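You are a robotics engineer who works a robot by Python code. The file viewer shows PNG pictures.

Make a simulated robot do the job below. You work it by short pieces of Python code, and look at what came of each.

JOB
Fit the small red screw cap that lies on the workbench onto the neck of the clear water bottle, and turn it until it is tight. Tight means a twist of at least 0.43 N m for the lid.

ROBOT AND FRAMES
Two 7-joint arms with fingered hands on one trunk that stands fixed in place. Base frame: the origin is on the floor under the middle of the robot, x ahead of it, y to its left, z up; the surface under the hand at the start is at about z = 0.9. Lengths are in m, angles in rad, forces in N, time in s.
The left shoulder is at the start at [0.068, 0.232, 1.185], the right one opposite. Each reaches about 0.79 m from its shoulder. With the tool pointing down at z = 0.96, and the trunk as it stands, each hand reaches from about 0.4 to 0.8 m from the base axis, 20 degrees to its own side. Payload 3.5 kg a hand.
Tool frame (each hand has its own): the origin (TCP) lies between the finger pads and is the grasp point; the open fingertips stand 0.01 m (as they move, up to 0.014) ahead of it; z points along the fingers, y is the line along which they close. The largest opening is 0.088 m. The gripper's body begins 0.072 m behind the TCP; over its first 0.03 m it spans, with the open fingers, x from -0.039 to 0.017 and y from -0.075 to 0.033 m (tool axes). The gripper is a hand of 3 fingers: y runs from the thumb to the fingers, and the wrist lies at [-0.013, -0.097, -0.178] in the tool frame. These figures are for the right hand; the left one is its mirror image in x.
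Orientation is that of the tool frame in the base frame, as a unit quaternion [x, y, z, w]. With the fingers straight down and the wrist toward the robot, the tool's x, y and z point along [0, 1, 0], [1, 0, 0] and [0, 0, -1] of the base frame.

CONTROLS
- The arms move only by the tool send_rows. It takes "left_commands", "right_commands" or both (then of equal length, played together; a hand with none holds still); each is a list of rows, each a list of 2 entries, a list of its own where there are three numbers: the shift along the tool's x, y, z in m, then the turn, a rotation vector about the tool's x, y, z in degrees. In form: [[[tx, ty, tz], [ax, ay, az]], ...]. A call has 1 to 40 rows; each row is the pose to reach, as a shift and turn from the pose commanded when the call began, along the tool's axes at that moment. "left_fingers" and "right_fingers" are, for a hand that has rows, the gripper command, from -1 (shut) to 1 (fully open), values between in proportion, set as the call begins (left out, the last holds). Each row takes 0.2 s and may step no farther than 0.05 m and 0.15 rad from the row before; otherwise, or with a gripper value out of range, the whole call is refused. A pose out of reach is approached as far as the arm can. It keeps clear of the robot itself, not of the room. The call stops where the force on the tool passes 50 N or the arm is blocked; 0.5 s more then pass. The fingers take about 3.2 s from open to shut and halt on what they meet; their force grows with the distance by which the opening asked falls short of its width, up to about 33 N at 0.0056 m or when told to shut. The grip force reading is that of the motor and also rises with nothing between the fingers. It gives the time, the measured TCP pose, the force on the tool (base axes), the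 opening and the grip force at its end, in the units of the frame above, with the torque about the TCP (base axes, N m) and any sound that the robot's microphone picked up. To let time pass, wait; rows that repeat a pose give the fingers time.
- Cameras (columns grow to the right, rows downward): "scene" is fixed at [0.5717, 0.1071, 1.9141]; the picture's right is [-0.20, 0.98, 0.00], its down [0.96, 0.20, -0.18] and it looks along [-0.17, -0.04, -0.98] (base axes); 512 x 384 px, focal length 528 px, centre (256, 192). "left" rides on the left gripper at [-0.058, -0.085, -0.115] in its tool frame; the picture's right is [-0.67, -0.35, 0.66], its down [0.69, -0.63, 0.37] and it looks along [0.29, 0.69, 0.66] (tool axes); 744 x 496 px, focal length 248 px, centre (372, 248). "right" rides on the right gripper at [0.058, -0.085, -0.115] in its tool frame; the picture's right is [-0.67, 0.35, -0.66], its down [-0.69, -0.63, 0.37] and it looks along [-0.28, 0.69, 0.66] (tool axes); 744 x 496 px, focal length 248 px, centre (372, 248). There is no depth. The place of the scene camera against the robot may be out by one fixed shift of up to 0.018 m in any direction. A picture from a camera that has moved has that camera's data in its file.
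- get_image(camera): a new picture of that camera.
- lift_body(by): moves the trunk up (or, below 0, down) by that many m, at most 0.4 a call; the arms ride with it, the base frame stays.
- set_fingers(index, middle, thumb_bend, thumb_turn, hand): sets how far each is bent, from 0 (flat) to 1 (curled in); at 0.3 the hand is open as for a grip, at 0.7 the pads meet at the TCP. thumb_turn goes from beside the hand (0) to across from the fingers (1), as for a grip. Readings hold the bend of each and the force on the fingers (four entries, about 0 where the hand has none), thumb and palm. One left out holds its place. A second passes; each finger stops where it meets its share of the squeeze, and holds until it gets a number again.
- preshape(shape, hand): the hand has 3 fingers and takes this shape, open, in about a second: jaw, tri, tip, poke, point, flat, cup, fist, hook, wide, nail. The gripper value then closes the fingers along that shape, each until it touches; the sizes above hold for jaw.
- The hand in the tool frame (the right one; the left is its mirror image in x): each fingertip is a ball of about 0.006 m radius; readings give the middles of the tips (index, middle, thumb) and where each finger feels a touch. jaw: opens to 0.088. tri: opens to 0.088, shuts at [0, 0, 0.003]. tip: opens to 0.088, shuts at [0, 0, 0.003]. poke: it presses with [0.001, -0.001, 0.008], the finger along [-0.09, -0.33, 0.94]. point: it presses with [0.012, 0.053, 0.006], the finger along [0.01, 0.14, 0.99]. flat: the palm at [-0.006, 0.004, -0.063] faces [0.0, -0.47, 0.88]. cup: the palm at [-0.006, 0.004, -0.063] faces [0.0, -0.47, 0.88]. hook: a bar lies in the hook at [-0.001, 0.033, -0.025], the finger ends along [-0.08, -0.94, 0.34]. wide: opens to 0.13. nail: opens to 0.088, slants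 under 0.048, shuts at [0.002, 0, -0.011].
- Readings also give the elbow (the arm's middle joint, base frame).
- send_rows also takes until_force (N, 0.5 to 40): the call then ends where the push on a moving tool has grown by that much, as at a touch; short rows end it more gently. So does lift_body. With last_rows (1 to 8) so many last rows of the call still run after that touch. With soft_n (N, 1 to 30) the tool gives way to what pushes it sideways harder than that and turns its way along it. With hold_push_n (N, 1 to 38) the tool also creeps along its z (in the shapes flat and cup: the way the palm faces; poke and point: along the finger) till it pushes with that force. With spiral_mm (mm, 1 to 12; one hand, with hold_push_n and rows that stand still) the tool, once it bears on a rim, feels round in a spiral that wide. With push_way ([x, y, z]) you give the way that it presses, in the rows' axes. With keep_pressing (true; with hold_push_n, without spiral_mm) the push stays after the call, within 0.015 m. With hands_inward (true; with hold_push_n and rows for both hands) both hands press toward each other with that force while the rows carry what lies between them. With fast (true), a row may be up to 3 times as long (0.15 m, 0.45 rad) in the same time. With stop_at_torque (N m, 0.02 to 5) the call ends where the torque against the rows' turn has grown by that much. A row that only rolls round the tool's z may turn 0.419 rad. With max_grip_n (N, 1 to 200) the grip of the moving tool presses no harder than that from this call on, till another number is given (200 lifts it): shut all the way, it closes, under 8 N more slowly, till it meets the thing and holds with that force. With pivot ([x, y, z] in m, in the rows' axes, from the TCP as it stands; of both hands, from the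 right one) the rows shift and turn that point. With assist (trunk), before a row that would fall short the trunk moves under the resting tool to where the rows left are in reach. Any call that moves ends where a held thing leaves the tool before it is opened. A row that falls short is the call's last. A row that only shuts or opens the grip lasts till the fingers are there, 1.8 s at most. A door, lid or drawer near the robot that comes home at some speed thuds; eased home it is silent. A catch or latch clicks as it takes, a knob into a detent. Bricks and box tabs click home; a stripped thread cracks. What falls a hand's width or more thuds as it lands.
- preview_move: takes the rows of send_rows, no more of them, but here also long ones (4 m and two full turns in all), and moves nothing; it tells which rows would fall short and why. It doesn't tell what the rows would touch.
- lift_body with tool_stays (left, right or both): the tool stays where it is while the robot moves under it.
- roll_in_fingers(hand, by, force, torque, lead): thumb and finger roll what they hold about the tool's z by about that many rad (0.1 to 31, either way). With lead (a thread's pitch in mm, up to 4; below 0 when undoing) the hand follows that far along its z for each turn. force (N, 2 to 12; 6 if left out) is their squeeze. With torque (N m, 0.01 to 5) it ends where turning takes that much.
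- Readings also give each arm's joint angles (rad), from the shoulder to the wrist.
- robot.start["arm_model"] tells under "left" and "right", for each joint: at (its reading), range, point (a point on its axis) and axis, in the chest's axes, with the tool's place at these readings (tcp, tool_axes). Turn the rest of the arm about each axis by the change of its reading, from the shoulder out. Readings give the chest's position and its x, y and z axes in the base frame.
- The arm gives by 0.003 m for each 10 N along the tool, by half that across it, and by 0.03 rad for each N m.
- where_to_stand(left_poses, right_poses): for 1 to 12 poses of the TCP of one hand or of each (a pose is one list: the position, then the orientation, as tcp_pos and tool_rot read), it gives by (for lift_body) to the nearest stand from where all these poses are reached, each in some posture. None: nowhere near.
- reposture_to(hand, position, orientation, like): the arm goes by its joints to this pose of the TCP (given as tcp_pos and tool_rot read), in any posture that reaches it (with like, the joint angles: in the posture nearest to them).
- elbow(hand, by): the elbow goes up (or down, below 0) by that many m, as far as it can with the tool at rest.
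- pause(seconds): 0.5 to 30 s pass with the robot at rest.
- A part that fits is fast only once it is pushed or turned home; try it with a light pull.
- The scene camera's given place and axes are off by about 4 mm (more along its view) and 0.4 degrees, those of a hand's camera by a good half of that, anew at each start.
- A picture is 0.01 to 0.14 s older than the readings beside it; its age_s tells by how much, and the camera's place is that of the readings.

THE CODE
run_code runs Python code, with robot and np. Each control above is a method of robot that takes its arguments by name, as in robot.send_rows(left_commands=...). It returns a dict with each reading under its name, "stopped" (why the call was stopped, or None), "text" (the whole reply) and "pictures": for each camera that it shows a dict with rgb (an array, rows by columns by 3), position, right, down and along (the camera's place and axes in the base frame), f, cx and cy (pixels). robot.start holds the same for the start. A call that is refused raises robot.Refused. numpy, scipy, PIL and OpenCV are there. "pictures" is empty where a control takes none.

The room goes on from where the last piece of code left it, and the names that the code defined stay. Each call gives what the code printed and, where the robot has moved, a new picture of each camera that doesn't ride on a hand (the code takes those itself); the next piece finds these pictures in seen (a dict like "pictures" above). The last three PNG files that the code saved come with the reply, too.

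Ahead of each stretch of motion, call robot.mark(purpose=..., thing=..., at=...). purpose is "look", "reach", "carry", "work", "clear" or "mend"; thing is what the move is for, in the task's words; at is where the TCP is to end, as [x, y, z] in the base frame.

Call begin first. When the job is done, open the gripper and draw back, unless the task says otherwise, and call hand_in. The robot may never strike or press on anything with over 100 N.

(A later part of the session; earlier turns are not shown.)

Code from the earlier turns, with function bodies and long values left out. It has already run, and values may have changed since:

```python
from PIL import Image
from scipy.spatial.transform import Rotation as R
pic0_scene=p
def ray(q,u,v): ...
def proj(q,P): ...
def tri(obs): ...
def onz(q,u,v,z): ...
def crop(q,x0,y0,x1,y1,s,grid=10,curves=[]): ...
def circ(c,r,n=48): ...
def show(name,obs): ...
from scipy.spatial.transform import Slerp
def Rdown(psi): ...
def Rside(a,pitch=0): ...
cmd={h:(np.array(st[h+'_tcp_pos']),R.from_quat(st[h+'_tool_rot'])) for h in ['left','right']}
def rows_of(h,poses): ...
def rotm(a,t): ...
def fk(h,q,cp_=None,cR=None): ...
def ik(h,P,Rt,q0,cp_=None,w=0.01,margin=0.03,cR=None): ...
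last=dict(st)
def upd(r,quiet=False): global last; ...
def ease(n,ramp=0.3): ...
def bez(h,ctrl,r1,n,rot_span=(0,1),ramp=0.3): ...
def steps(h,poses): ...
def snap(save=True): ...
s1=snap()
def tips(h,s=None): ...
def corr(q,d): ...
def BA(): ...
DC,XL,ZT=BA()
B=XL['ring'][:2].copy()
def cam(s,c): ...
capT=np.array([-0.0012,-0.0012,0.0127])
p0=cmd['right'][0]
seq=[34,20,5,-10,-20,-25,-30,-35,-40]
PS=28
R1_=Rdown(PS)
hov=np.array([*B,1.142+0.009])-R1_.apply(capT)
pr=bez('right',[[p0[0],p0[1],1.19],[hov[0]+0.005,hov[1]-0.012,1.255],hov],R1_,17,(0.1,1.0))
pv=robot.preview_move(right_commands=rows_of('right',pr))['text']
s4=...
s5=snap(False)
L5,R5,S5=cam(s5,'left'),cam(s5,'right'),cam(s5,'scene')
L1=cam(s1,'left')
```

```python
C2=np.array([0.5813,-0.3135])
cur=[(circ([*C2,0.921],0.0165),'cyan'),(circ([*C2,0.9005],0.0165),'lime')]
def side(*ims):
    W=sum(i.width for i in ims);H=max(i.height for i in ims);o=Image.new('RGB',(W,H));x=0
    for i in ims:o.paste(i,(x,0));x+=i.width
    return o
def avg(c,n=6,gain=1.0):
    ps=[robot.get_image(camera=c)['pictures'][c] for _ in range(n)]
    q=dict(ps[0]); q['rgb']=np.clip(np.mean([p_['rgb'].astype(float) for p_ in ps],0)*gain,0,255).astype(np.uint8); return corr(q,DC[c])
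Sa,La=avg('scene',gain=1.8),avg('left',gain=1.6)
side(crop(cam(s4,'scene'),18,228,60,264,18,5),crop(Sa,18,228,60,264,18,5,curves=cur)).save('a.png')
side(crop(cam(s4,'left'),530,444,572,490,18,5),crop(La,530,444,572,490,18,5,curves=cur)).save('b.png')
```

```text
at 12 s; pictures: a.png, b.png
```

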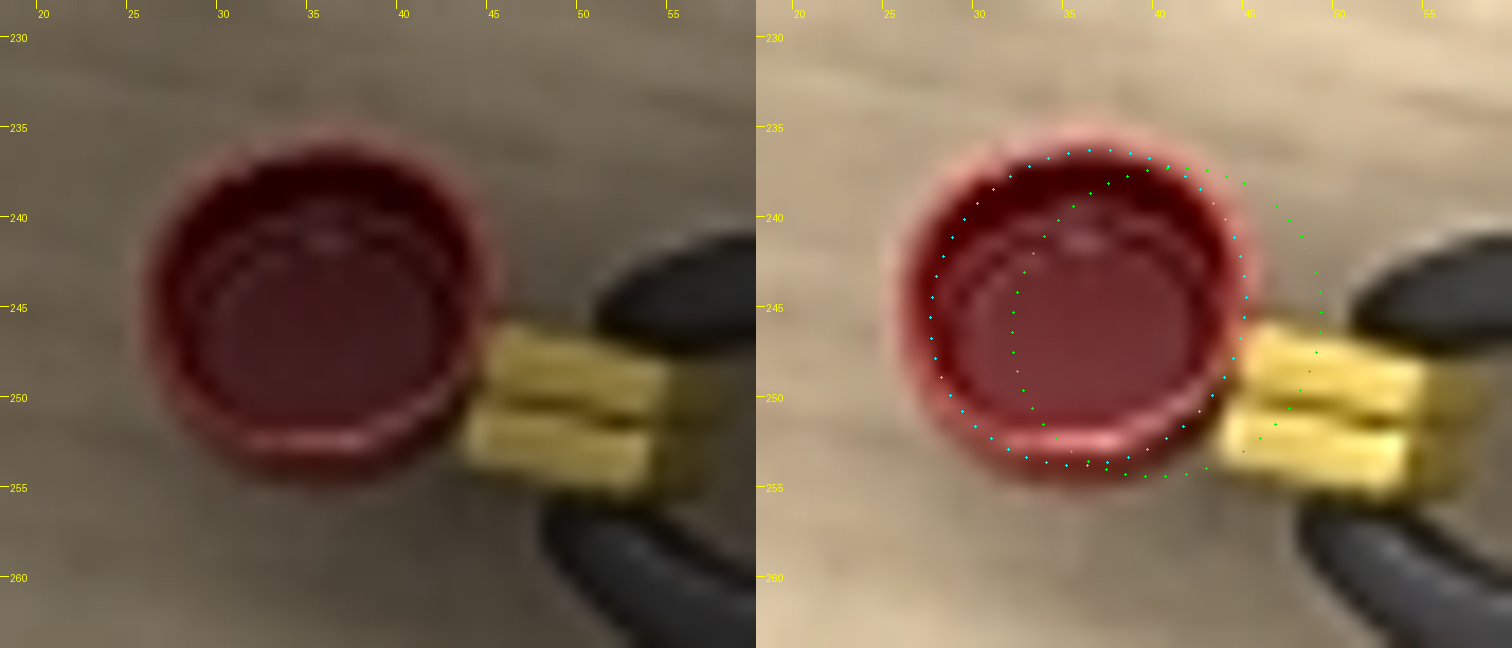

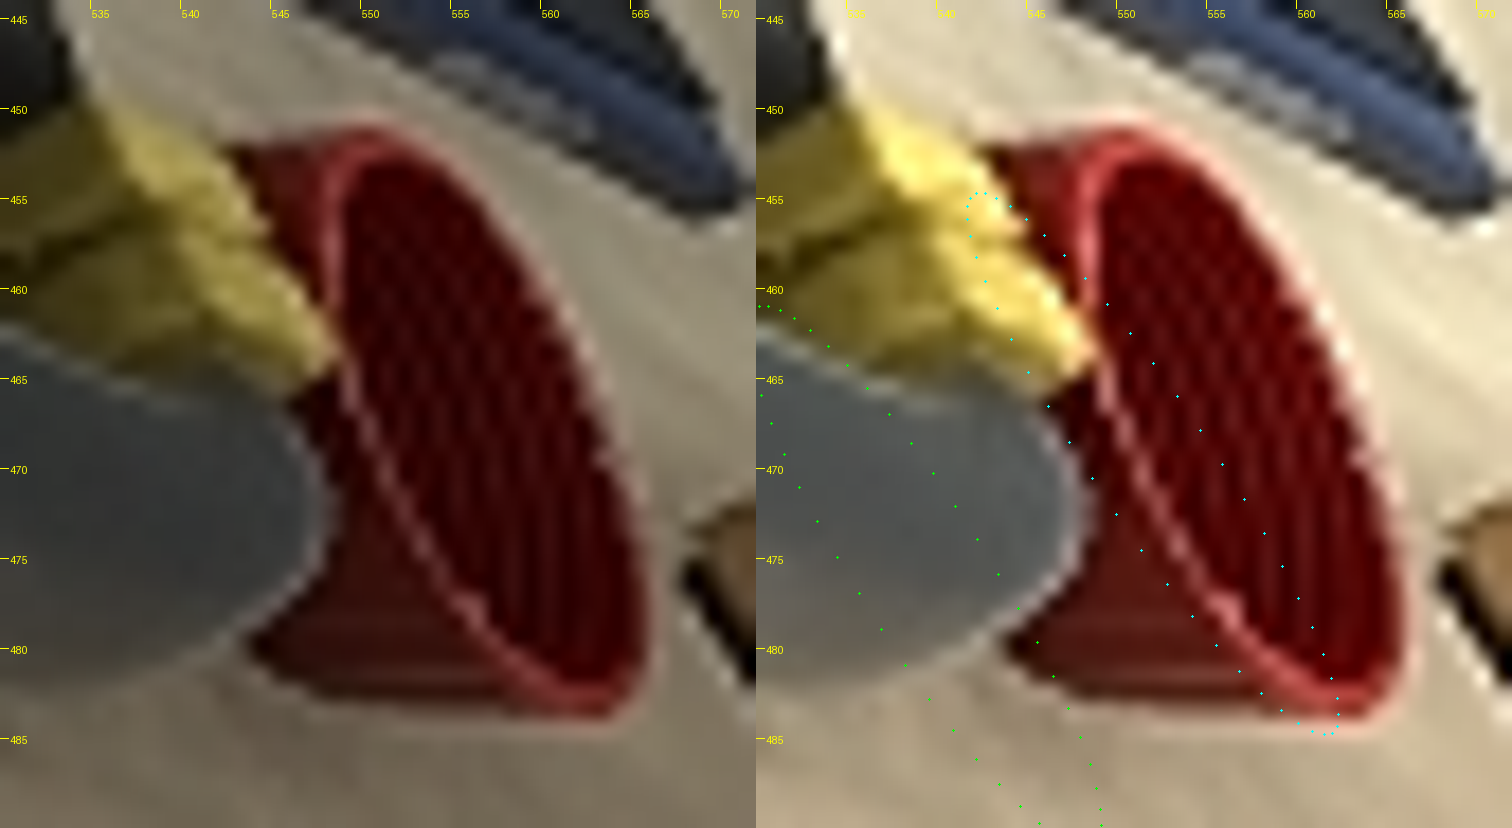

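```python
robot.mark(purpose='mend',thing='small red screw cap',at=[float(v) for v in cmd['right'][0]])
r=upd(robot.pause(seconds=1.0))
s6=snap()
```

```text
clock: 12.7
left_tcp_pos: [0.5697, 0.0977, 1.0056]
left_tool_rot: [0.406, 0.58, -0.406, 0.579]
left_force: [0.4, -1.1, 0.2]
left_mean force: [-0.03, -0.26, 0.41]
left_ft_torque: [0.01, 0.02, -0.06]
left_gripper_width: 0.0669
left_finger_force: 15.8
left_shape: wide
left_bend: [0.39, 0.4, 0.41, 0.99]
left_finger forces: [9.6, 5.4, 0.0, 0.1, 15.1, 0.0]
left_fingertips: [[-0.0054, 0.0399, 0.0026], [0.0096, 0.0396, 0.0028], [0.0006, -0.0384, 0.0028]]
left_touch: [[-0.0049, 0.0356, 0.0022], [0.0082, 0.0359, 0.0027], [-0.0003, -0.0346, 0.0026]]
left_joint angles: [0.429, 0.504, -0.319, 1.862, 0.717, -0.421, 1.677]
left_elbow: [0.1758, 0.3658, 0.9154]
right_tcp_pos: [0.6325, -0.0293, 1.1156]
right_tool_rot: [0.586, 0.811, -0.001, 0.0]
right_force: [-0.4, 0.5, -0.1]
right_mean force: [-0.01, -0.28, -0.05]
right_ft_torque: [0.0, -0.06, -0.02]
right_gripper_width: 0.0
right_finger_force: 2.3
right_shape: jaw
right_bend: [0.7, 0.71, 0.7, 1.0]
right_finger forces: [0.0, 0.0, 0.0, 0.1, 0.0, 0.0]
right_fingertips: [[0.0062, 0.0031, 0.0041], [-0.0085, 0.003, 0.0033], [-0.0015, -0.0028, 0.0018]]
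right_joint angles: [1.831, 0.674, -1.272, 1.241, -2.185, 1.412, -2.841]
right_elbow: [0.3576, -0.2872, 1.2515]
trunk travel left (down, up): [-0.242, 0.213]
chest position: [0.0097, 0.0003, 1.1654]
chest axes: [[0.9923, -0.0001, -0.1238], [0.0, 1.0, -0.0005], [0.1238, 0.0005, 0.9923]]
at 13 s; pictures: scene, left.png, right.png, scene.png
```

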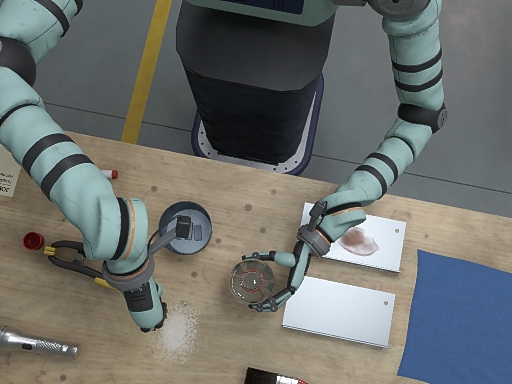

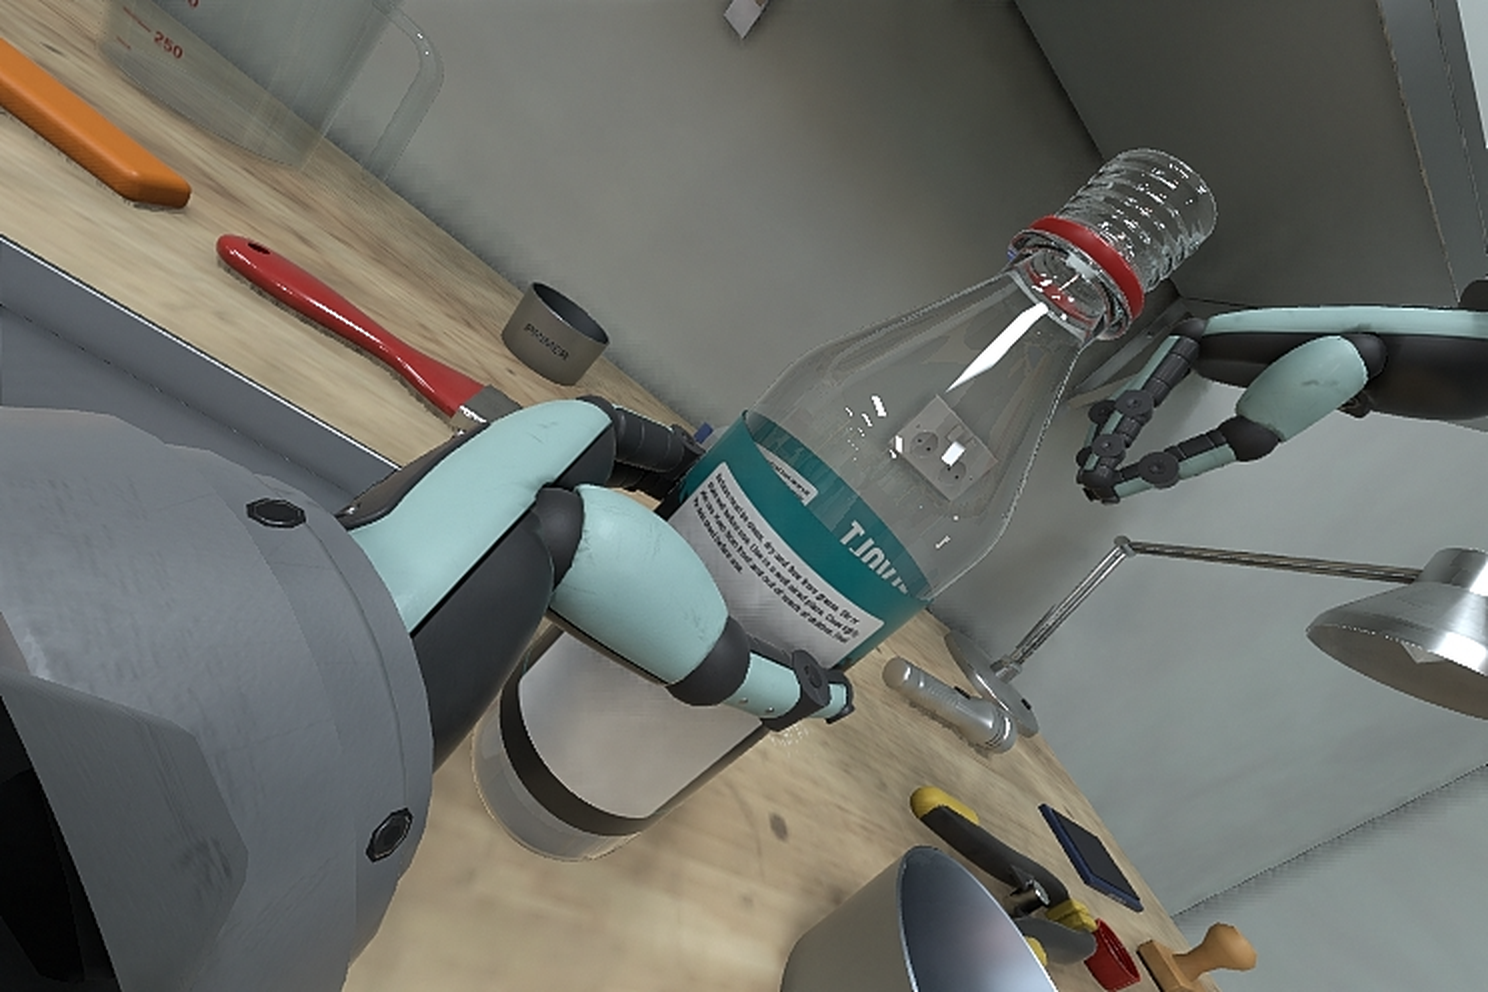

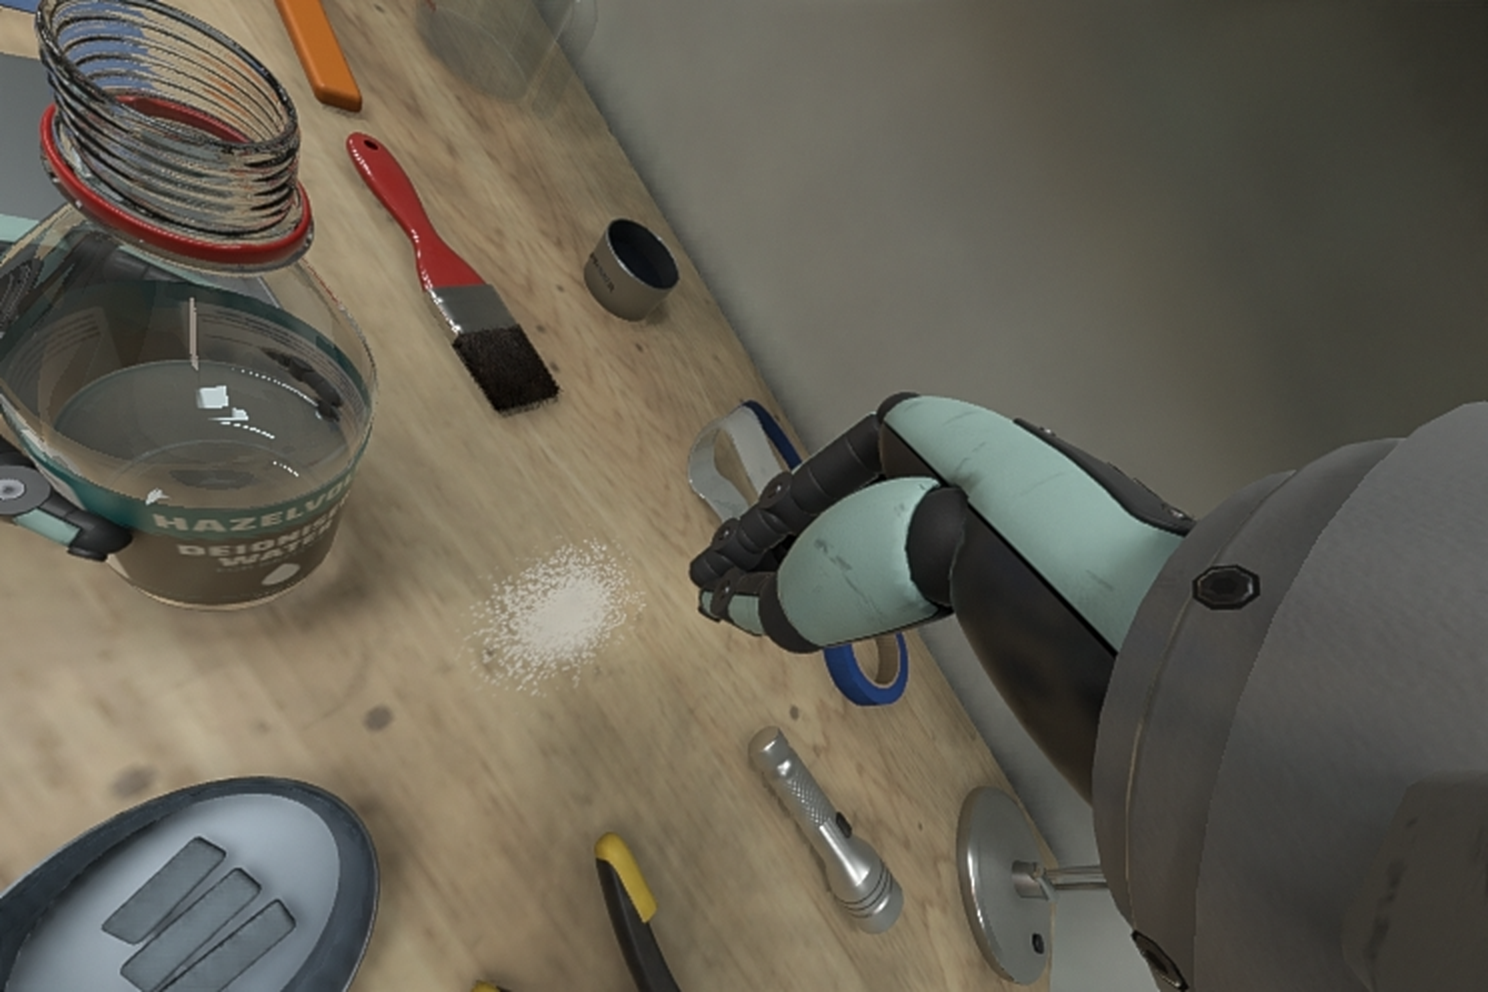

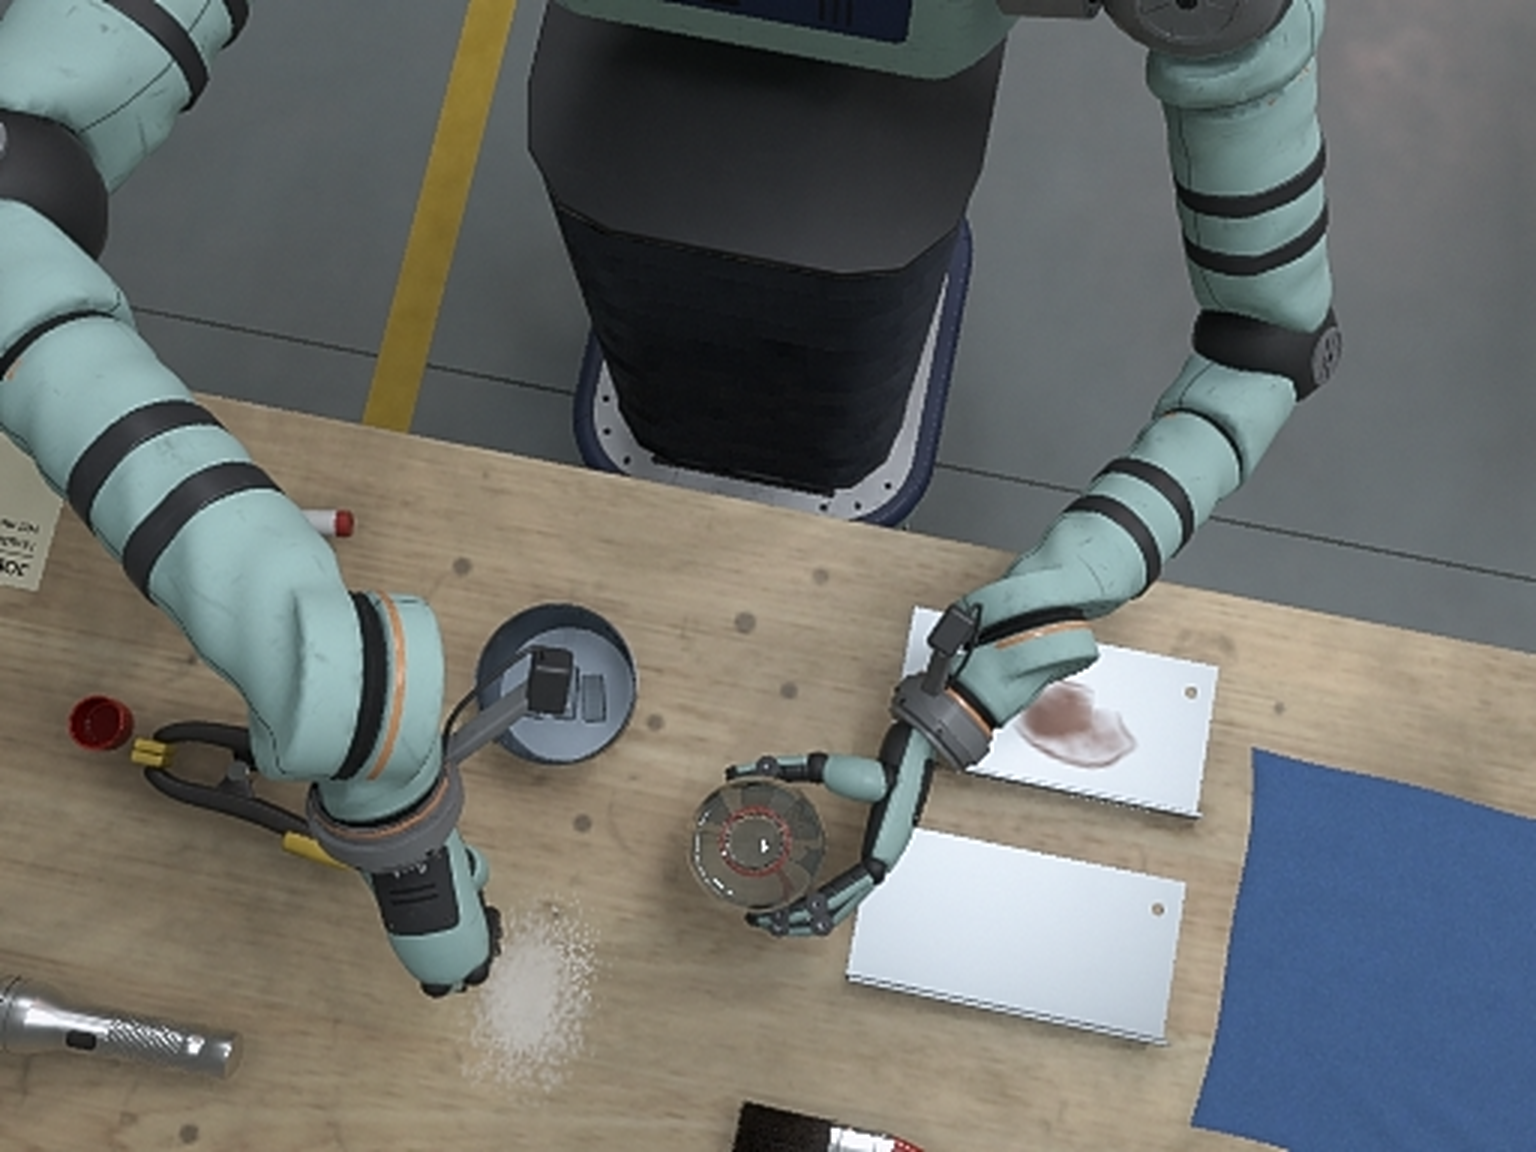

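```python
Sa,La=avg('scene',gain=1.5),avg('left',gain=1.4)
P_,e_=tri([(Sa,96/3,722/3),(La,1118/2,953/2)]);print(P_,e_,onz(Sa,96/3,722/3,0.921))
C2=onz(Sa,96/3,722/3,0.921)[:2]
cur=[(circ([*C2,0.921],0.016),'cyan'),(circ([*C2,0.9005],0.016),'lime')]
side(crop(Sa,15,225,57,261,18,5,curves=cur),crop(La,533,452,575,496,18,5,curves=cur)).save('a.png')
def Rp(h,th,up=False):
    h=np.radians(h);th=np.radians(th);s=1 if up else -1
    z=np.array([np.sin(th)*np.cos(h),np.sin(th)*np.sin(h),s*np.cos(th)]);y=-s*np.array([np.sin(h),-np.cos(h),0])
    return R.from_matrix(np.stack([np.cross(y,z),y,z],1))
def track(h,poses,q,every=2):
    qs=[]
    for i,(P,r_) in enumerate(poses):
        q,e=ik(h,P,r_,q); pts=fk(h,q)[2]; qs.append(q)
        if every and (i%every==every-1 or i==len(poses)-1): print(i+1,np.round(P,3),np.round(q,2),round(e,4),'el',np.round(pts[3],2),'wr',np.round(pts[5],2),'cam',np.round(P+r_.apply([0.058,-0.085,-0.115]),2))
    return qs
def lerp(p0,r0,p1,r1,n):
    sl=Slerp([0,1],R.concatenate([r0,r1]));return [(p0+(p1-p0)*s,sl(s)) for s in np.arange(1,n+1)/n]
TH=55
for h1,h2 in [(50,30),(60,20)]:
    print('=====',h1,h2)
    pk=np.array([*C2,0.912]);Rk=Rp(h1,TH)
    a=lerp(*cmd['right'],pk,Rk,6)
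    ax=np.radians((h1+h2)/2);ax=np.array([np.cos(ax),np.sin(ax),0])
    pe=np.array([*B,1.165])
    b=[(pk+(pe-pk)*np.array([s*s,s*s,1-(1-s)**2]),R.from_rotvec(ax*np.pi*s)*Rk) for s in np.arange(1,13)/12]
    print((b[-1][1].inv()*Rp(h2,TH,True)).magnitude())
    qs=track('right',a+b,np.array(last['right_joint angles']))
    print(robot.preview_move(right_commands=rows_of('right',a+b))['text'])
```

```text
[ 0.5748 -0.3239  0.9213] [array([-0. , -0.1]), array([-0., -0.])] [ 0.5749 -0.324   0.921 ]
===== 50 30
2.7061686225238196e-16
2 [ 0.613 -0.128  1.048] [ 1.44  1.02 -1.1   1.69 -2.42  1.19 -2.25] 0.0001 el [ 0.31 -0.41  1.18] wr [ 0.5  -0.19  1.2 ] cam [ 0.51 -0.11  1.16]
4 [ 0.594 -0.226  0.98 ] [ 0.94  1.22 -0.86  1.88 -2.66  0.91 -1.71] 0.0001 el [ 0.23 -0.48  1.11] wr [ 0.45 -0.3   1.1 ] cam [ 0.49 -0.21  1.1 ]
6 [ 0.575 -0.324  0.912] [ 0.33  1.03 -0.32  1.82 -2.83  0.72 -1.54] 0.0006 el [ 0.14 -0.49  1.01] wr [ 0.4  -0.38  1.  ] cam [ 0.47 -0.32  1.03]
8 [ 0.575 -0.312  0.989] [ 0.51  1.16 -0.26  1.75 -2.16  1.03 -1.71] 0.0001 el [ 0.17 -0.5   1.06] wr [ 0.44 -0.41  1.1 ] cam [ 0.51 -0.36  1.12]
10 [ 0.574 -0.277  1.053] [ 0.71  1.12 -0.24  1.59 -1.85  1.37 -1.67] 0.0 el [ 0.21 -0.49  1.07] wr [ 0.47 -0.42  1.16] cam [ 0.56 -0.37  1.17]
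12 [ 0.573 -0.218  1.102] [ 0.83  0.98 -0.22  1.5  -1.67  1.53 -1.41] 0.0 el [ 0.24 -0.46  1.06] wr [ 0.5  -0.4   1.17] cam [ 0.59 -0.35  1.17]
14 [ 0.572 -0.136  1.137] [ 0.85  0.74 -0.16  1.53 -1.56  1.44 -0.98] 0.0001 el [ 0.27 -0.4   1.02] wr [ 0.52 -0.33  1.15] cam [ 0.6  -0.29  1.14]
16 [ 0.571 -0.029  1.158] [ 0.83  0.39 -0.15  1.6  -1.55  1.14 -0.52] 0.0001 el [ 0.28 -0.31  0.97] wr [ 0.51 -0.22  1.11] cam [ 0.59 -0.17  1.1 ]
18 [0.569 0.1   1.165] [ 0.82 -0.07 -0.19  1.51 -1.57  0.77 -0.26] 0.0 el [ 0.26 -0.18  0.94] wr [ 0.49 -0.06  1.07] cam [ 0.56 -0.    1.05]
right hand would fall short: row 16, 17, 18 (row 16: joint 5 at its end (1 is at the shoulder); short by 0.02 m and 2.129 rad; another posture of the arm reaches the last pose; with assist the robot looks for a place from which the rows are in reach)
right fingertips at the last pose, as now bent (base frame): [[0.573, 0.106, 1.161], [0.565, 0.102, 1.173], [0.57, 0.098, 1.167]]
===== 60 20
2.5962963631595154e-16
2 [ 0.613 -0.128  1.048] [ 1.44  1.02 -1.09  1.66 -2.33  1.16 -2.35] 0.0001 el [ 0.31 -0.41  1.18] wr [ 0.5 -0.2  1.2] cam [ 0.52 -0.11  1.17]
4 [ 0.594 -0.226  0.98 ] [ 0.95  1.23 -0.86  1.81 -2.42  0.79 -1.92] 0.0001 el [ 0.23 -0.49  1.12] wr [ 0.46 -0.31  1.1 ] cam [ 0.5  -0.22  1.1 ]
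6 [ 0.575 -0.324  0.912] [ 0.45  1.22 -0.55  1.72 -2.45  0.4  -1.6 ] 0.0001 el [ 0.15 -0.51  1.06] wr [ 0.41 -0.41  1.  ] cam [ 0.47 -0.33  1.03]
8 [ 0.575 -0.312  0.989] [ 0.58  1.28 -0.44  1.65 -1.67  0.77 -1.99] 0.0001 el [ 0.17 -0.51  1.09] wr [ 0.45 -0.44  1.09] cam [ 0.51 -0.37  1.12]
10 [ 0.574 -0.277  1.053] [ 0.72  1.23 -0.42  1.54 -1.43  1.1  -1.88] 0.0 el [ 0.2 -0.5  1.1] wr [ 0.48 -0.44  1.13] cam [ 0.55 -0.39  1.16]
12 [ 0.573 -0.218  1.102] [ 0.8   1.11 -0.4   1.52 -1.26  1.19 -1.55] 0.0 el [ 0.23 -0.48  1.08] wr [ 0.5  -0.4   1.14] cam [ 0.58 -0.36  1.16]
14 [ 0.572 -0.136  1.137] [ 0.82  0.92 -0.4   1.61 -1.12  1.   -1.08] 0.0001 el [ 0.25 -0.44  1.04] wr [ 0.5  -0.32  1.12] cam [ 0.59 -0.29  1.13]
16 [ 0.571 -0.029  1.158] [ 0.85  0.65 -0.48  1.7  -1.03  0.58 -0.61] 0.0001 el [ 0.28 -0.38  1.  ] wr [ 0.49 -0.2   1.1 ] cam [ 0.57 -0.17  1.09]
18 [0.569 0.1   1.165] [ 0.89  0.2  -0.56  1.6  -0.93  0.16 -0.39] 0.0 el [ 0.29 -0.25  0.96] wr [ 0.46 -0.04  1.07] cam [ 0.54 -0.    1.05]
right hand would fall short: row 16, 17, 18 (row 16: joint 5 at its end (1 is at the shoulder); short by 0.019 m and 2.042 rad; another posture of the arm reaches the last pose; with assist the robot looks for a place from which the rows are in reach)
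right fingertips at the last pose, as now bent (base frame): [[0.574, 0.106, 1.161], [0.565, 0.102, 1.173], [0.57, 0.098, 1.167]]
at 13 s; pictures: scene, a.png
```

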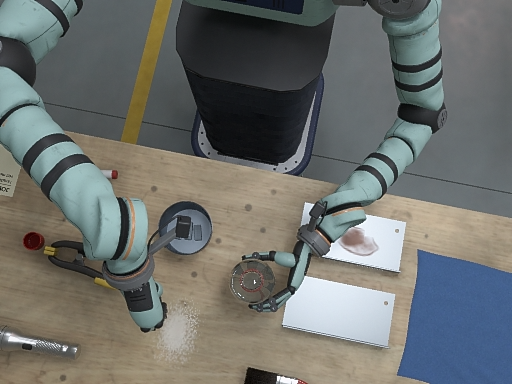

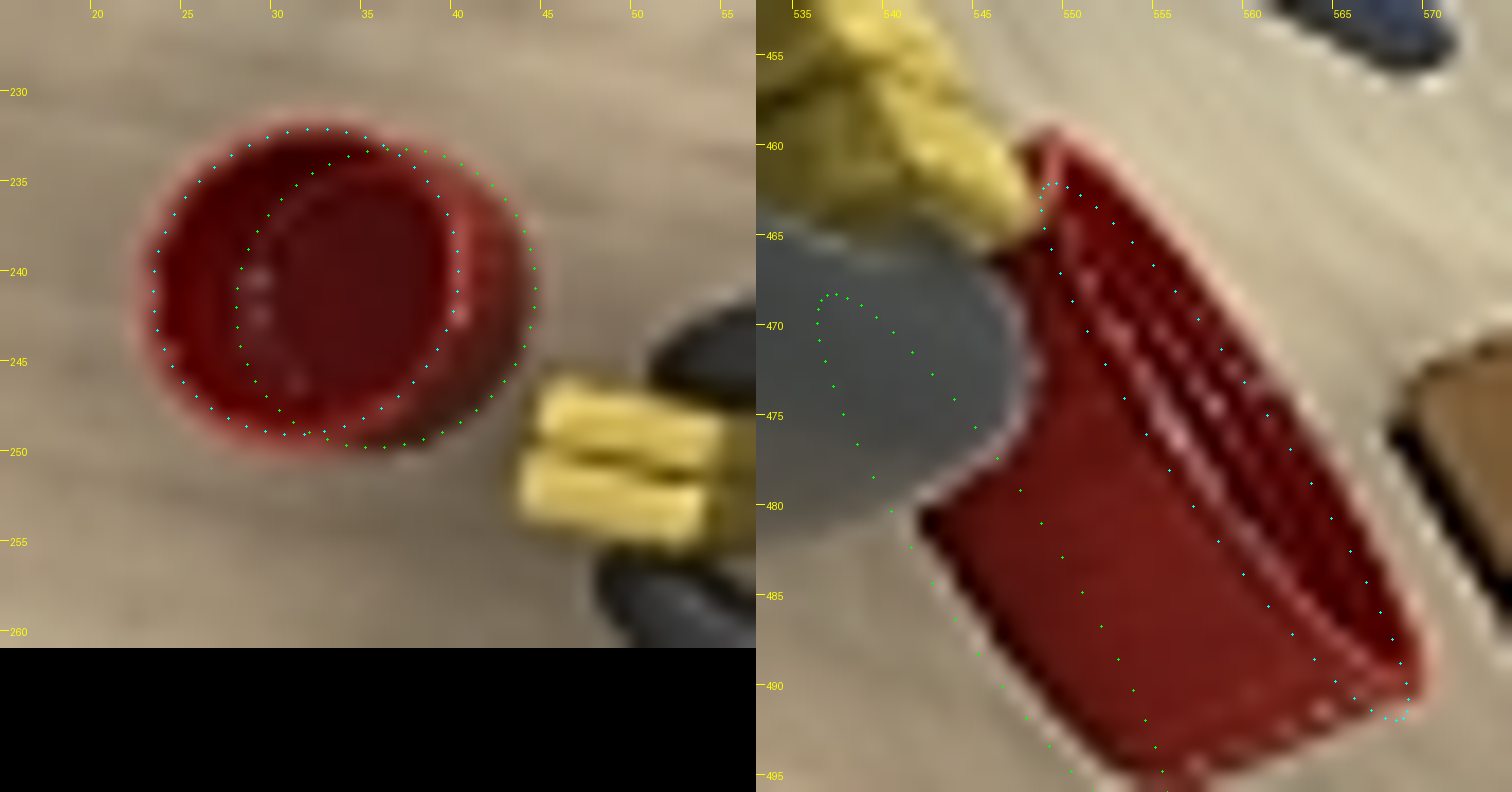

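```python
def rows_of(h,poses):
    p0,r0=cmd[h];out=[];prev=np.zeros(3)
    for p_,r_ in poses:
        v=(r0.inv()*r_).as_rotvec();n=np.linalg.norm(v)
        if n>1e-6:
            v=min([v*(1+k*2*np.pi/n) for k in (-1,0,1)],key=lambda w:np.linalg.norm(w-prev))
        prev=v
        out.append([[float(a) for a in r0.inv().apply(np.asarray(p_)-p0)],[float(a) for a in np.degrees(v)]])
    return out
for h1,h2,ps in [(58,30,80),(58,40,80),(62,20,80),(62,50,80)]:
    print('=====',h1,h2)
    pk=np.array([*C2,0.912]);Rk=Rp(h1,TH)
    a=lerp(*cmd['right'],pk,Rk,4)
    ax=np.radians((h1+h2)/2);ax=np.array([np.cos(ax),np.sin(ax),0])
    pe=np.array([*B,1.165]);Re=Rp(h2,TH,True)
    b=[(pk+(pe-pk)*np.array([s*s,s*s,1-(1-s)**2]),R.from_rotvec(ax*np.pi*s)*Rk) for s in np.arange(1,11)/10]+[(pe-[0,0,0.028],Re)]
    c=[(pe+[0,0,0.02],Re)]+lerp(pe+[0,0,0.02],Re,pe+[0,0,0.02],Rdown(ps),10)
    print('turn',np.degrees((Re.inv()*Rdown(ps)).magnitude()))
    d=[(np.array([*B,1.138]),Rdown(s)) for s in range(ps,-31,-15)]
    qs=track('right',a+b+c+d,np.array(last['right_joint angles']),3)
    print(robot.preview_move(right_commands=rows_of('right',a+b))['text'])
    try: print(robot.preview_move(right_commands=rows_of('right',a+b+c+d))['text'])
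    except robot.Refused as e: print(e)
```

```text
===== 58 30
turn 128.56913596351578
3 [ 0.589 -0.25   0.963] [ 0.8   1.24 -0.75  1.83 -2.51  0.73 -1.79] 0.0001 el [ 0.21 -0.5   1.1 ] wr [ 0.45 -0.33  1.08] cam [ 0.49 -0.25  1.08]
6 [ 0.575 -0.307  1.003] [ 0.62  1.25 -0.4   1.63 -1.74  0.96 -1.93] 0.0001 el [ 0.18 -0.51  1.09] wr [ 0.46 -0.43  1.11] cam [ 0.53 -0.37  1.13]
9 [ 0.573 -0.218  1.102] [ 0.88  1.08 -0.4   1.44 -1.39  1.41 -1.57] 0.0 el [ 0.24 -0.47  1.09] wr [ 0.51 -0.4   1.16] cam [ 0.59 -0.35  1.17]
12 [ 0.571 -0.053  1.155] [ 0.88  0.65 -0.37  1.57 -1.16  1.   -0.74] 0.0001 el [ 0.28 -0.38  1.01] wr [ 0.52 -0.24  1.11] cam [ 0.6 -0.2  1.1]
15 [0.569 0.1   1.137] [ 0.83  0.12 -0.42  1.47 -1.06  0.57 -0.5 ] 0.0001 el [ 0.27 -0.23  0.95] wr [ 0.49 -0.06  1.05] cam [ 0.56 -0.    1.02]
18 [0.569 0.1   1.185] [ 0.9   0.01 -0.28  1.74 -2.44  0.75  1.03] 0.0003 el [ 0.28 -0.19  0.96] wr [ 0.44 -0.06  1.15] cam [ 0.51 -0.01  1.1 ]
21 [0.569 0.1   1.185] [ 1.22  0.18 -0.37  1.71 -2.83  1.32  1.85] 0.0001 el [ 0.34 -0.21  1.05] wr [ 0.44 -0.04  1.26] cam [ 0.46 -0.    1.17]
24 [0.569 0.1   1.185] [ 1.56  0.19 -0.36  1.25 -2.69  1.78  2.  ] 0.0001 el [ 0.37 -0.19  1.15] wr [ 0.5  -0.01  1.34] cam [0.46 0.01 1.25]
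27 [0.569 0.1   1.138] [ 1.7   0.11 -0.35  0.77 -2.6   1.92  1.96] 0.0001 el [ 0.36 -0.15  1.19] wr [0.56 0.   1.32] cam [0.5  0.03 1.25]
30 [0.569 0.1   1.138] [ 1.66  0.22 -0.63  1.15 -2.83  1.87  2.97] 0.0084 el [ 0.37 -0.18  1.18] wr [0.5  0.03 1.32] cam [0.47 0.1  1.25]
33 [0.569 0.1   1.138] [ 2.17 -0.12 -0.8   0.06 -2.83  1.98  2.97] 0.4137 el [ 0.29 -0.05  1.28] wr [0.52 0.1  1.36] cam [0.5  0.17 1.25]
34 [0.569 0.1   1.138] [ 2.2  -0.14 -1.1   0.06 -2.83  2.29  2.97] 0.5519 el [ 0.28 -0.04  1.28] wr [0.51 0.12 1.36] cam [0.52 0.19 1.25]
every row is in reach
right fingertips at the last pose, as now bent (base frame): [[0.573, 0.106, 1.133], [0.565, 0.102, 1.145], [0.57, 0.098, 1.139]]
403.2975680673047 is not a number from -400 to 400
===== 58 40
turn 130.52187572415104
3 [ 0.589 -0.25   0.963] [ 0.8   1.24 -0.75  1.83 -2.51  0.73 -1.79] 0.0001 el [ 0.21 -0.5   1.1 ] wr [ 0.45 -0.33  1.08] cam [ 0.49 -0.25  1.08]
6 [ 0.575 -0.307  1.003] [ 0.67  1.26 -0.43  1.62 -1.77  1.02 -1.95] 0.0001 el [ 0.19 -0.51  1.1 ] wr [ 0.46 -0.43  1.12] cam [ 0.53 -0.37  1.14]
9 [ 0.573 -0.218  1.102] [ 0.99  1.08 -0.49  1.33 -1.44  1.58 -1.66] 0.0 el [ 0.26 -0.46  1.1 ] wr [ 0.53 -0.4   1.17] cam [ 0.61 -0.35  1.18]
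12 [ 0.571 -0.053  1.155] [ 0.97  0.65 -0.39  1.41 -1.14  1.26 -0.86] 0.0001 el [ 0.3  -0.37  1.03] wr [ 0.55 -0.25  1.12] cam [ 0.62 -0.19  1.11]
15 [0.569 0.1   1.137] [ 0.9   0.15 -0.4   1.35 -1.    0.83 -0.58] 0.0 el [ 0.29 -0.23  0.96] wr [ 0.51 -0.07  1.05] cam [ 0.58 -0.    1.02]
18 [0.569 0.1   1.185] [ 1.25  0.6  -0.91  1.68 -0.62 -0.02  0.35] 0.0003 el [ 0.34 -0.32  1.09] wr [ 0.47 -0.07  1.15] cam [ 0.52 -0.01  1.09]
21 [0.569 0.1   1.185] [ 2.02  0.8  -1.63  1.71  0.36 -0.24  0.71] 0.0001 el [ 0.34 -0.31  1.3 ] wr [ 0.45 -0.05  1.25] cam [ 0.47 -0.01  1.16]
24 [0.569 0.1   1.185] [ 2.58  0.4  -2.46  1.26  0.44  0.64  1.35] 0.0002 el [ 0.27 -0.17  1.41] wr [ 0.5  -0.02  1.33] cam [0.47 0.01 1.25]
27 [0.569 0.1   1.138] [ 2.36  0.21 -2.51  0.77  0.07  1.22  1.71] 0.0001 el [ 0.31 -0.13  1.34] wr [0.56 0.   1.32] cam [0.5  0.03 1.25]
30 [0.569 0.1   1.138] [ 2.59  0.2  -2.54  1.16 -0.17  0.66  2.9 ] 0.0001 el [ 0.26 -0.11  1.39] wr [0.5  0.03 1.32] cam [0.47 0.1  1.25]
33 [0.569 0.1   1.138] [ 2.22 -0.11 -2.54  0.06 -1.02  1.9   2.97] 0.432 el [ 0.31 -0.06  1.26] wr [0.53 0.1  1.36] cam [0.5  0.17 1.25]
34 [0.569 0.1   1.138] [ 2.25 -0.14 -2.54  0.06 -1.32  2.21  2.97] 0.5789 el [ 0.3  -0.05  1.26] wr [0.51 0.11 1.36] cam [0.52 0.19 1.25]
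every row is in reach
right fingertips at the last pose, as now bent (base frame): [[0.572, 0.107, 1.133], [0.565, 0.101, 1.145], [0.571, 0.098, 1.139]]
403.2975680673047 is not a number from -400 to 400
===== 62 20
turn 127.02341847267634
3 [ 0.589 -0.25   0.963] [ 0.81  1.25 -0.77  1.8  -2.38  0.68 -1.89] 0.0001 el [ 0.21 -0.5   1.1 ] wr [ 0.45 -0.34  1.08] cam [ 0.49 -0.25  1.08]
6 [ 0.575 -0.307  1.003] [ 0.61  1.25 -0.41  1.59 -1.58  0.88 -2.07] 0.0001 el [ 0.18 -0.51  1.09] wr [ 0.46 -0.44  1.1 ] cam [ 0.52 -0.38  1.13]
9 [ 0.573 -0.218  1.102] [ 0.8   1.1  -0.4   1.5  -1.25  1.21 -1.59] 0.0 el [ 0.23 -0.48  1.08] wr [ 0.5  -0.4   1.14] cam [ 0.58 -0.36  1.16]
12 [ 0.571 -0.053  1.155] [ 0.84  0.71 -0.45  1.69 -1.03  0.68 -0.73] 0.0001 el [ 0.27 -0.39  1.01] wr [ 0.49 -0.23  1.1 ] cam [ 0.58 -0.2   1.1 ]
15 [0.569 0.1   1.137] [ 0.82  0.14 -0.53  1.56 -0.92  0.26 -0.53] 0.0001 el [ 0.27 -0.23  0.94] wr [ 0.46 -0.04  1.05] cam [ 0.54 -0.    1.02]
18 [0.569 0.1   1.185] [ 1.25  0.53 -0.91  1.81  0.01 -0.56 -0.17] 0.0001 el [ 0.35 -0.3   1.08] wr [ 0.42 -0.04  1.16] cam [ 0.49 -0.    1.1 ]
21 [0.569 0.1   1.185] [ 1.6   0.61 -0.99  1.73  0.99 -0.95 -0.01] 0.0001 el [ 0.37 -0.29  1.19] wr [ 0.43 -0.02  1.26] cam [0.45 0.   1.17]
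24 [0.569 0.1   1.185] [ 1.8   0.49 -0.95  1.25  1.85 -1.31 -0.06] 0.0001 el [ 0.37 -0.24  1.24] wr [ 0.5  -0.01  1.34] cam [0.46 0.02 1.26]
27 [0.569 0.1   1.138] [ 1.82  0.29 -0.91  0.78  2.2  -1.61 -0.05] 0.0001 el [ 0.36 -0.18  1.23] wr [0.56 0.   1.32] cam [0.5  0.03 1.25]
30 [0.569 0.1   1.138] [ 1.91  0.43 -1.19  1.17  1.81 -1.44  1.  ] 0.0001 el [ 0.36 -0.21  1.26] wr [0.5  0.03 1.32] cam [0.47 0.1  1.25]
33 [0.569 0.1   1.138] [ 2.11  0.27 -1.45  1.02  1.92 -1.76  1.92] 0.0001 el [ 0.34 -0.15  1.3 ] wr [0.47 0.1  1.32] cam [0.5  0.17 1.25]
34 [0.569 0.1   1.138] [ 2.16  0.16 -1.52  0.84  2.05 -1.92  2.15] 0.0001 el [ 0.33 -0.11  1.29] wr [0.48 0.13 1.32] cam [0.52 0.19 1.25]
every row is in reach
right fingertips at the last pose, as now bent (base frame): [[0.574, 0.106, 1.133], [0.565, 0.102, 1.145], [0.57, 0.098, 1.139]]
403.2975680673047 is not a number from -400 to 400
===== 62 50
turn 132.8578923822391
3 [ 0.589 -0.25   0.963] [ 0.81  1.25 -0.77  1.8  -2.38  0.68 -1.89] 0.0001 el [ 0.21 -0.5   1.1 ] wr [ 0.45 -0.34  1.08] cam [ 0.49 -0.25  1.08]
6 [ 0.575 -0.307  1.003] [ 0.75  1.28 -0.53  1.55 -1.66  1.05 -2.09] 0.0001 el [ 0.2  -0.5   1.11] wr [ 0.47 -0.44  1.12] cam [ 0.54 -0.37  1.14]
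9 [ 0.573 -0.218  1.102] [ 1.14  1.07 -0.66  1.18 -1.42  1.75 -1.85] 0.0 el [ 0.28 -0.45  1.13] wr [ 0.56 -0.4   1.18] cam [ 0.63 -0.34  1.18]
12 [ 0.571 -0.053  1.155] [ 1.1   0.68 -0.53  1.22 -1.03  1.5  -1.05] 0.0001 el [ 0.32 -0.36  1.06] wr [ 0.58 -0.25  1.13] cam [ 0.64 -0.18  1.11]
15 [0.569 0.1   1.137] [ 1.01  0.22 -0.5   1.18 -0.82  1.05 -0.72] 0.0 el [ 0.31 -0.24  0.99] wr [ 0.54 -0.08  1.05] cam [ 0.59 -0.    1.02]
18 [0.569 0.1   1.185] [ 1.19  0.54 -0.78  1.58 -0.63  0.3   0.18] 0.0002 el [ 0.34 -0.31  1.06] wr [ 0.49 -0.08  1.14] cam [ 0.54 -0.02  1.09]
21 [0.569 0.1   1.185] [ 1.94  0.81 -1.57  1.67  0.13 -0.09  0.82] 0.0001 el [ 0.34 -0.32  1.28] wr [ 0.47 -0.07  1.24] cam [ 0.48 -0.02  1.16]
24 [0.569 0.1   1.185] [ 2.51  0.48 -2.32  1.26  0.25  0.61  1.44] 0.0001 el [ 0.28 -0.19  1.4 ] wr [ 0.51 -0.03  1.33] cam [0.47 0.   1.25]
27 [0.569 0.1   1.138] [ 2.36  0.21 -2.51  0.77  0.07  1.22  1.71] 0.0001 el [ 0.31 -0.13  1.34] wr [0.56 0.   1.32] cam [0.5  0.03 1.25]
30 [0.569 0.1   1.138] [ 2.59  0.2  -2.54  1.16 -0.17  0.66  2.9 ] 0.0001 el [ 0.26 -0.11  1.39] wr [0.5  0.03 1.32] cam [0.47 0.1  1.25]
33 [0.569 0.1   1.138] [ 2.22 -0.11 -2.54  0.06 -1.02  1.9   2.97] 0.432 el [ 0.31 -0.06  1.26] wr [0.53 0.1  1.36] cam [0.5  0.17 1.25]
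34 [0.569 0.1   1.138] [ 2.25 -0.14 -2.54  0.06 -1.32  2.21  2.97] 0.5789 el [ 0.3  -0.05  1.26] wr [0.51 0.11 1.36] cam [0.52 0.19 1.25]
every row is in reach
right fingertips at the last pose, as now bent (base frame): [[0.571, 0.107, 1.133], [0.565, 0.1, 1.145], [0.571, 0.099, 1.139]]
403.2975680673047 is not a number from -400 to 400
at 13 s; pictures: scene
```

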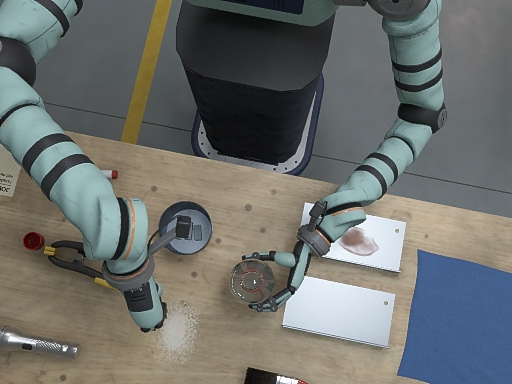

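```python
H1=58;TH=55;Rk=Rp(H1,TH)
pk=np.array([*C2,0.912]); zk=Rk.apply([0,0,1])
prek=pk-0.022*zk+[0,0,0.022]
robot.mark(purpose='mend',thing='small red screw cap',at=[float(v) for v in pk])
r=upd(robot.preshape(shape='tip',hand='right'),True)
print({k:r[k] for k in r if k.startswith('right')})
s7=snap(False)
p0=cmd['right'][0]
pr=bez('right',[prek-0.02*zk+[0,0,0.09],prek],Rk,15,(0,0.95))
print(steps('right',pr))
pv=robot.preview_move(right_commands=rows_of('right',pr))['text'];print(pv)
track('right',pr,np.array(last['right_joint angles']))
if 'every row' in pv:
    r=upd(robot.send_rows(right_commands=rows_of('right',pr),right_fingers=0.15))
    print(prek)
    s8=snap(False)
    crop(cam(s7,'left'),490,130,744,300,5,20).save('a.png')
    crop(cam(s8,'right'),0,0,744,496,2,50).save('b.png')
    crop(cam(s8,'left'),480,330,744,496,5,20).save('c.png')
```

```text
{'right_tcp_pos': [0.6325, -0.0293, 1.1156], 'right_tool_rot': [0.586, 0.811, -0.001, 0.0], 'right_force': [0.7, 0.2, 0.1], 'right_ft_torque': [-0.02, -0.01, 0.0], 'right_gripper_width': 0.0812, 'right_finger_force': 0.1, 'right_shape': 'tip', 'right_bend': [0.3, 0.92, 0.36, 1.0], 'right_finger forces': [0.1, 0.0, 0.0, 0.0, 0.1, 0.1], 'right_fingertips': [[0.0004, 0.0489, 0.0021], [-0.0079, -0.0035, -0.0378], [-0.0004, -0.0486, 0.0008]], 'right_joint angles': [1.831, 0.674, -1.272, 1.241, -2.185, 1.412, -2.841], 'right_elbow': [0.3576, -0.2872, 1.2515]}
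(np.float64(0.03266926060234612), 0.11474169420275857)
every row is in reach
right fingertips at the last pose, as now bent (base frame): [[0.607, -0.363, 0.946], [0.543, -0.367, 0.962], [0.523, -0.312, 0.944]]
2 [ 0.628 -0.05   1.111] [ 1.78  0.75 -1.24  1.33 -2.2   1.38 -2.76] 0.0 el [ 0.35 -0.32  1.24] wr [ 0.54 -0.1   1.29] cam [ 0.53 -0.02  1.23]
4 [ 0.615 -0.103  1.099] [ 1.63  0.95 -1.16  1.56 -2.24  1.3  -2.54] 0.0 el [ 0.33 -0.38  1.22] wr [ 0.51 -0.16  1.26] cam [ 0.52 -0.08  1.22]
6 [ 0.601 -0.164  1.082] [ 1.43  1.16 -1.04  1.74 -2.26  1.16 -2.32] 0.0 el [ 0.29 -0.44  1.19] wr [ 0.49 -0.24  1.23] cam [ 0.5  -0.15  1.2 ]
8 [ 0.588 -0.224  1.06 ] [ 1.19  1.34 -0.92  1.85 -2.24  0.95 -2.09] 0.0 el [ 0.24 -0.49  1.18] wr [ 0.46 -0.31  1.19] cam [ 0.49 -0.22  1.18]
10 [ 0.575 -0.282  1.032] [ 0.92  1.47 -0.81  1.9  -2.23  0.69 -1.84] 0.0001 el [ 0.19 -0.51  1.17] wr [ 0.43 -0.37  1.15] cam [ 0.47 -0.28  1.15]
12 [ 0.566 -0.328  0.991] [ 0.61  1.48 -0.65  1.87 -2.35  0.47 -1.54] 0.0001 el [ 0.15 -0.53  1.14] wr [ 0.41 -0.41  1.09] cam [ 0.46 -0.33  1.11]
14 [ 0.565 -0.34   0.952] [ 0.46  1.37 -0.56  1.82 -2.48  0.42 -1.43] 0.0 el [ 0.14 -0.52  1.1 ] wr [ 0.4  -0.42  1.04] cam [ 0.46 -0.35  1.07]
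15 [ 0.565 -0.339  0.947] [ 0.45  1.36 -0.56  1.81 -2.5   0.41 -1.43] 0.0 el [ 0.14 -0.52  1.1 ] wr [ 0.4  -0.42  1.04] cam [ 0.46 -0.35  1.06]
clock: 17.8
left_tcp_pos: [0.5701, 0.0965, 1.0056]
left_tool_rot: [0.406, 0.58, -0.406, 0.579]
left_force: [-0.1, 0.7, 0.8]
left_ft_torque: [-0.02, 0.02, -0.02]
left_gripper_width: 0.0669
left_finger_force: 16.6
left_shape: wide
left_bend: [0.39, 0.4, 0.41, 0.99]
left_finger forces: [9.4, 5.7, 0.0, 0.0, 14.9, 0.0]
left_fingertips: [[-0.0048, 0.0389, 0.004], [0.0096, 0.0396, 0.0028], [0.0006, -0.0384, 0.0028]]
left_touch: [[-0.005, 0.0356, 0.0031], [0.0093, 0.0357, 0.0034], [0.0003, -0.0344, 0.0033]]
left_joint angles: [0.431, 0.506, -0.319, 1.861, 0.719, -0.421, 1.679]
left_elbow: [0.1775, 0.3662, 0.9192]
right_tcp_pos: [0.5651, -0.3379, 0.9463]
right_tool_rot: [0.777, 0.429, 0.403, -0.224]
right_force: [0.0, 0.2, -0.1]
right_ft_torque: [0.04, -0.01, 0.01]
right_gripper_width: 0.052
right_finger_force: 0.1
right_shape: tip
right_bend: [0.46, 0.93, 0.46, 1.0]
right_finger forces: [0.0, 0.1, 0.0, 0.0, 0.0, 0.0]
right_fingertips: [[0.0008, 0.032, 0.0023], [-0.0069, -0.0027, -0.0386], [0.0005, -0.0317, 0.0029]]
right_joint angles: [0.463, 1.374, -0.579, 1.82, -2.524, 0.405, -1.379]
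right_elbow: [0.1403, -0.5244, 1.104]
right joints allow a turn about the tool's z of: [6.283, -3.665]
trunk travel left (down, up): [-0.242, 0.213]
chest position: [0.0087, -0.0007, 1.1654]
chest axes: [[0.9924, 0.0001, -0.123], [0.0, 1.0, 0.0006], [0.123, -0.0006, 0.9924]]
[ 0.5653 -0.3393  0.9466]
at 18 s; pictures: scene, a.png, b.png, c.png
```

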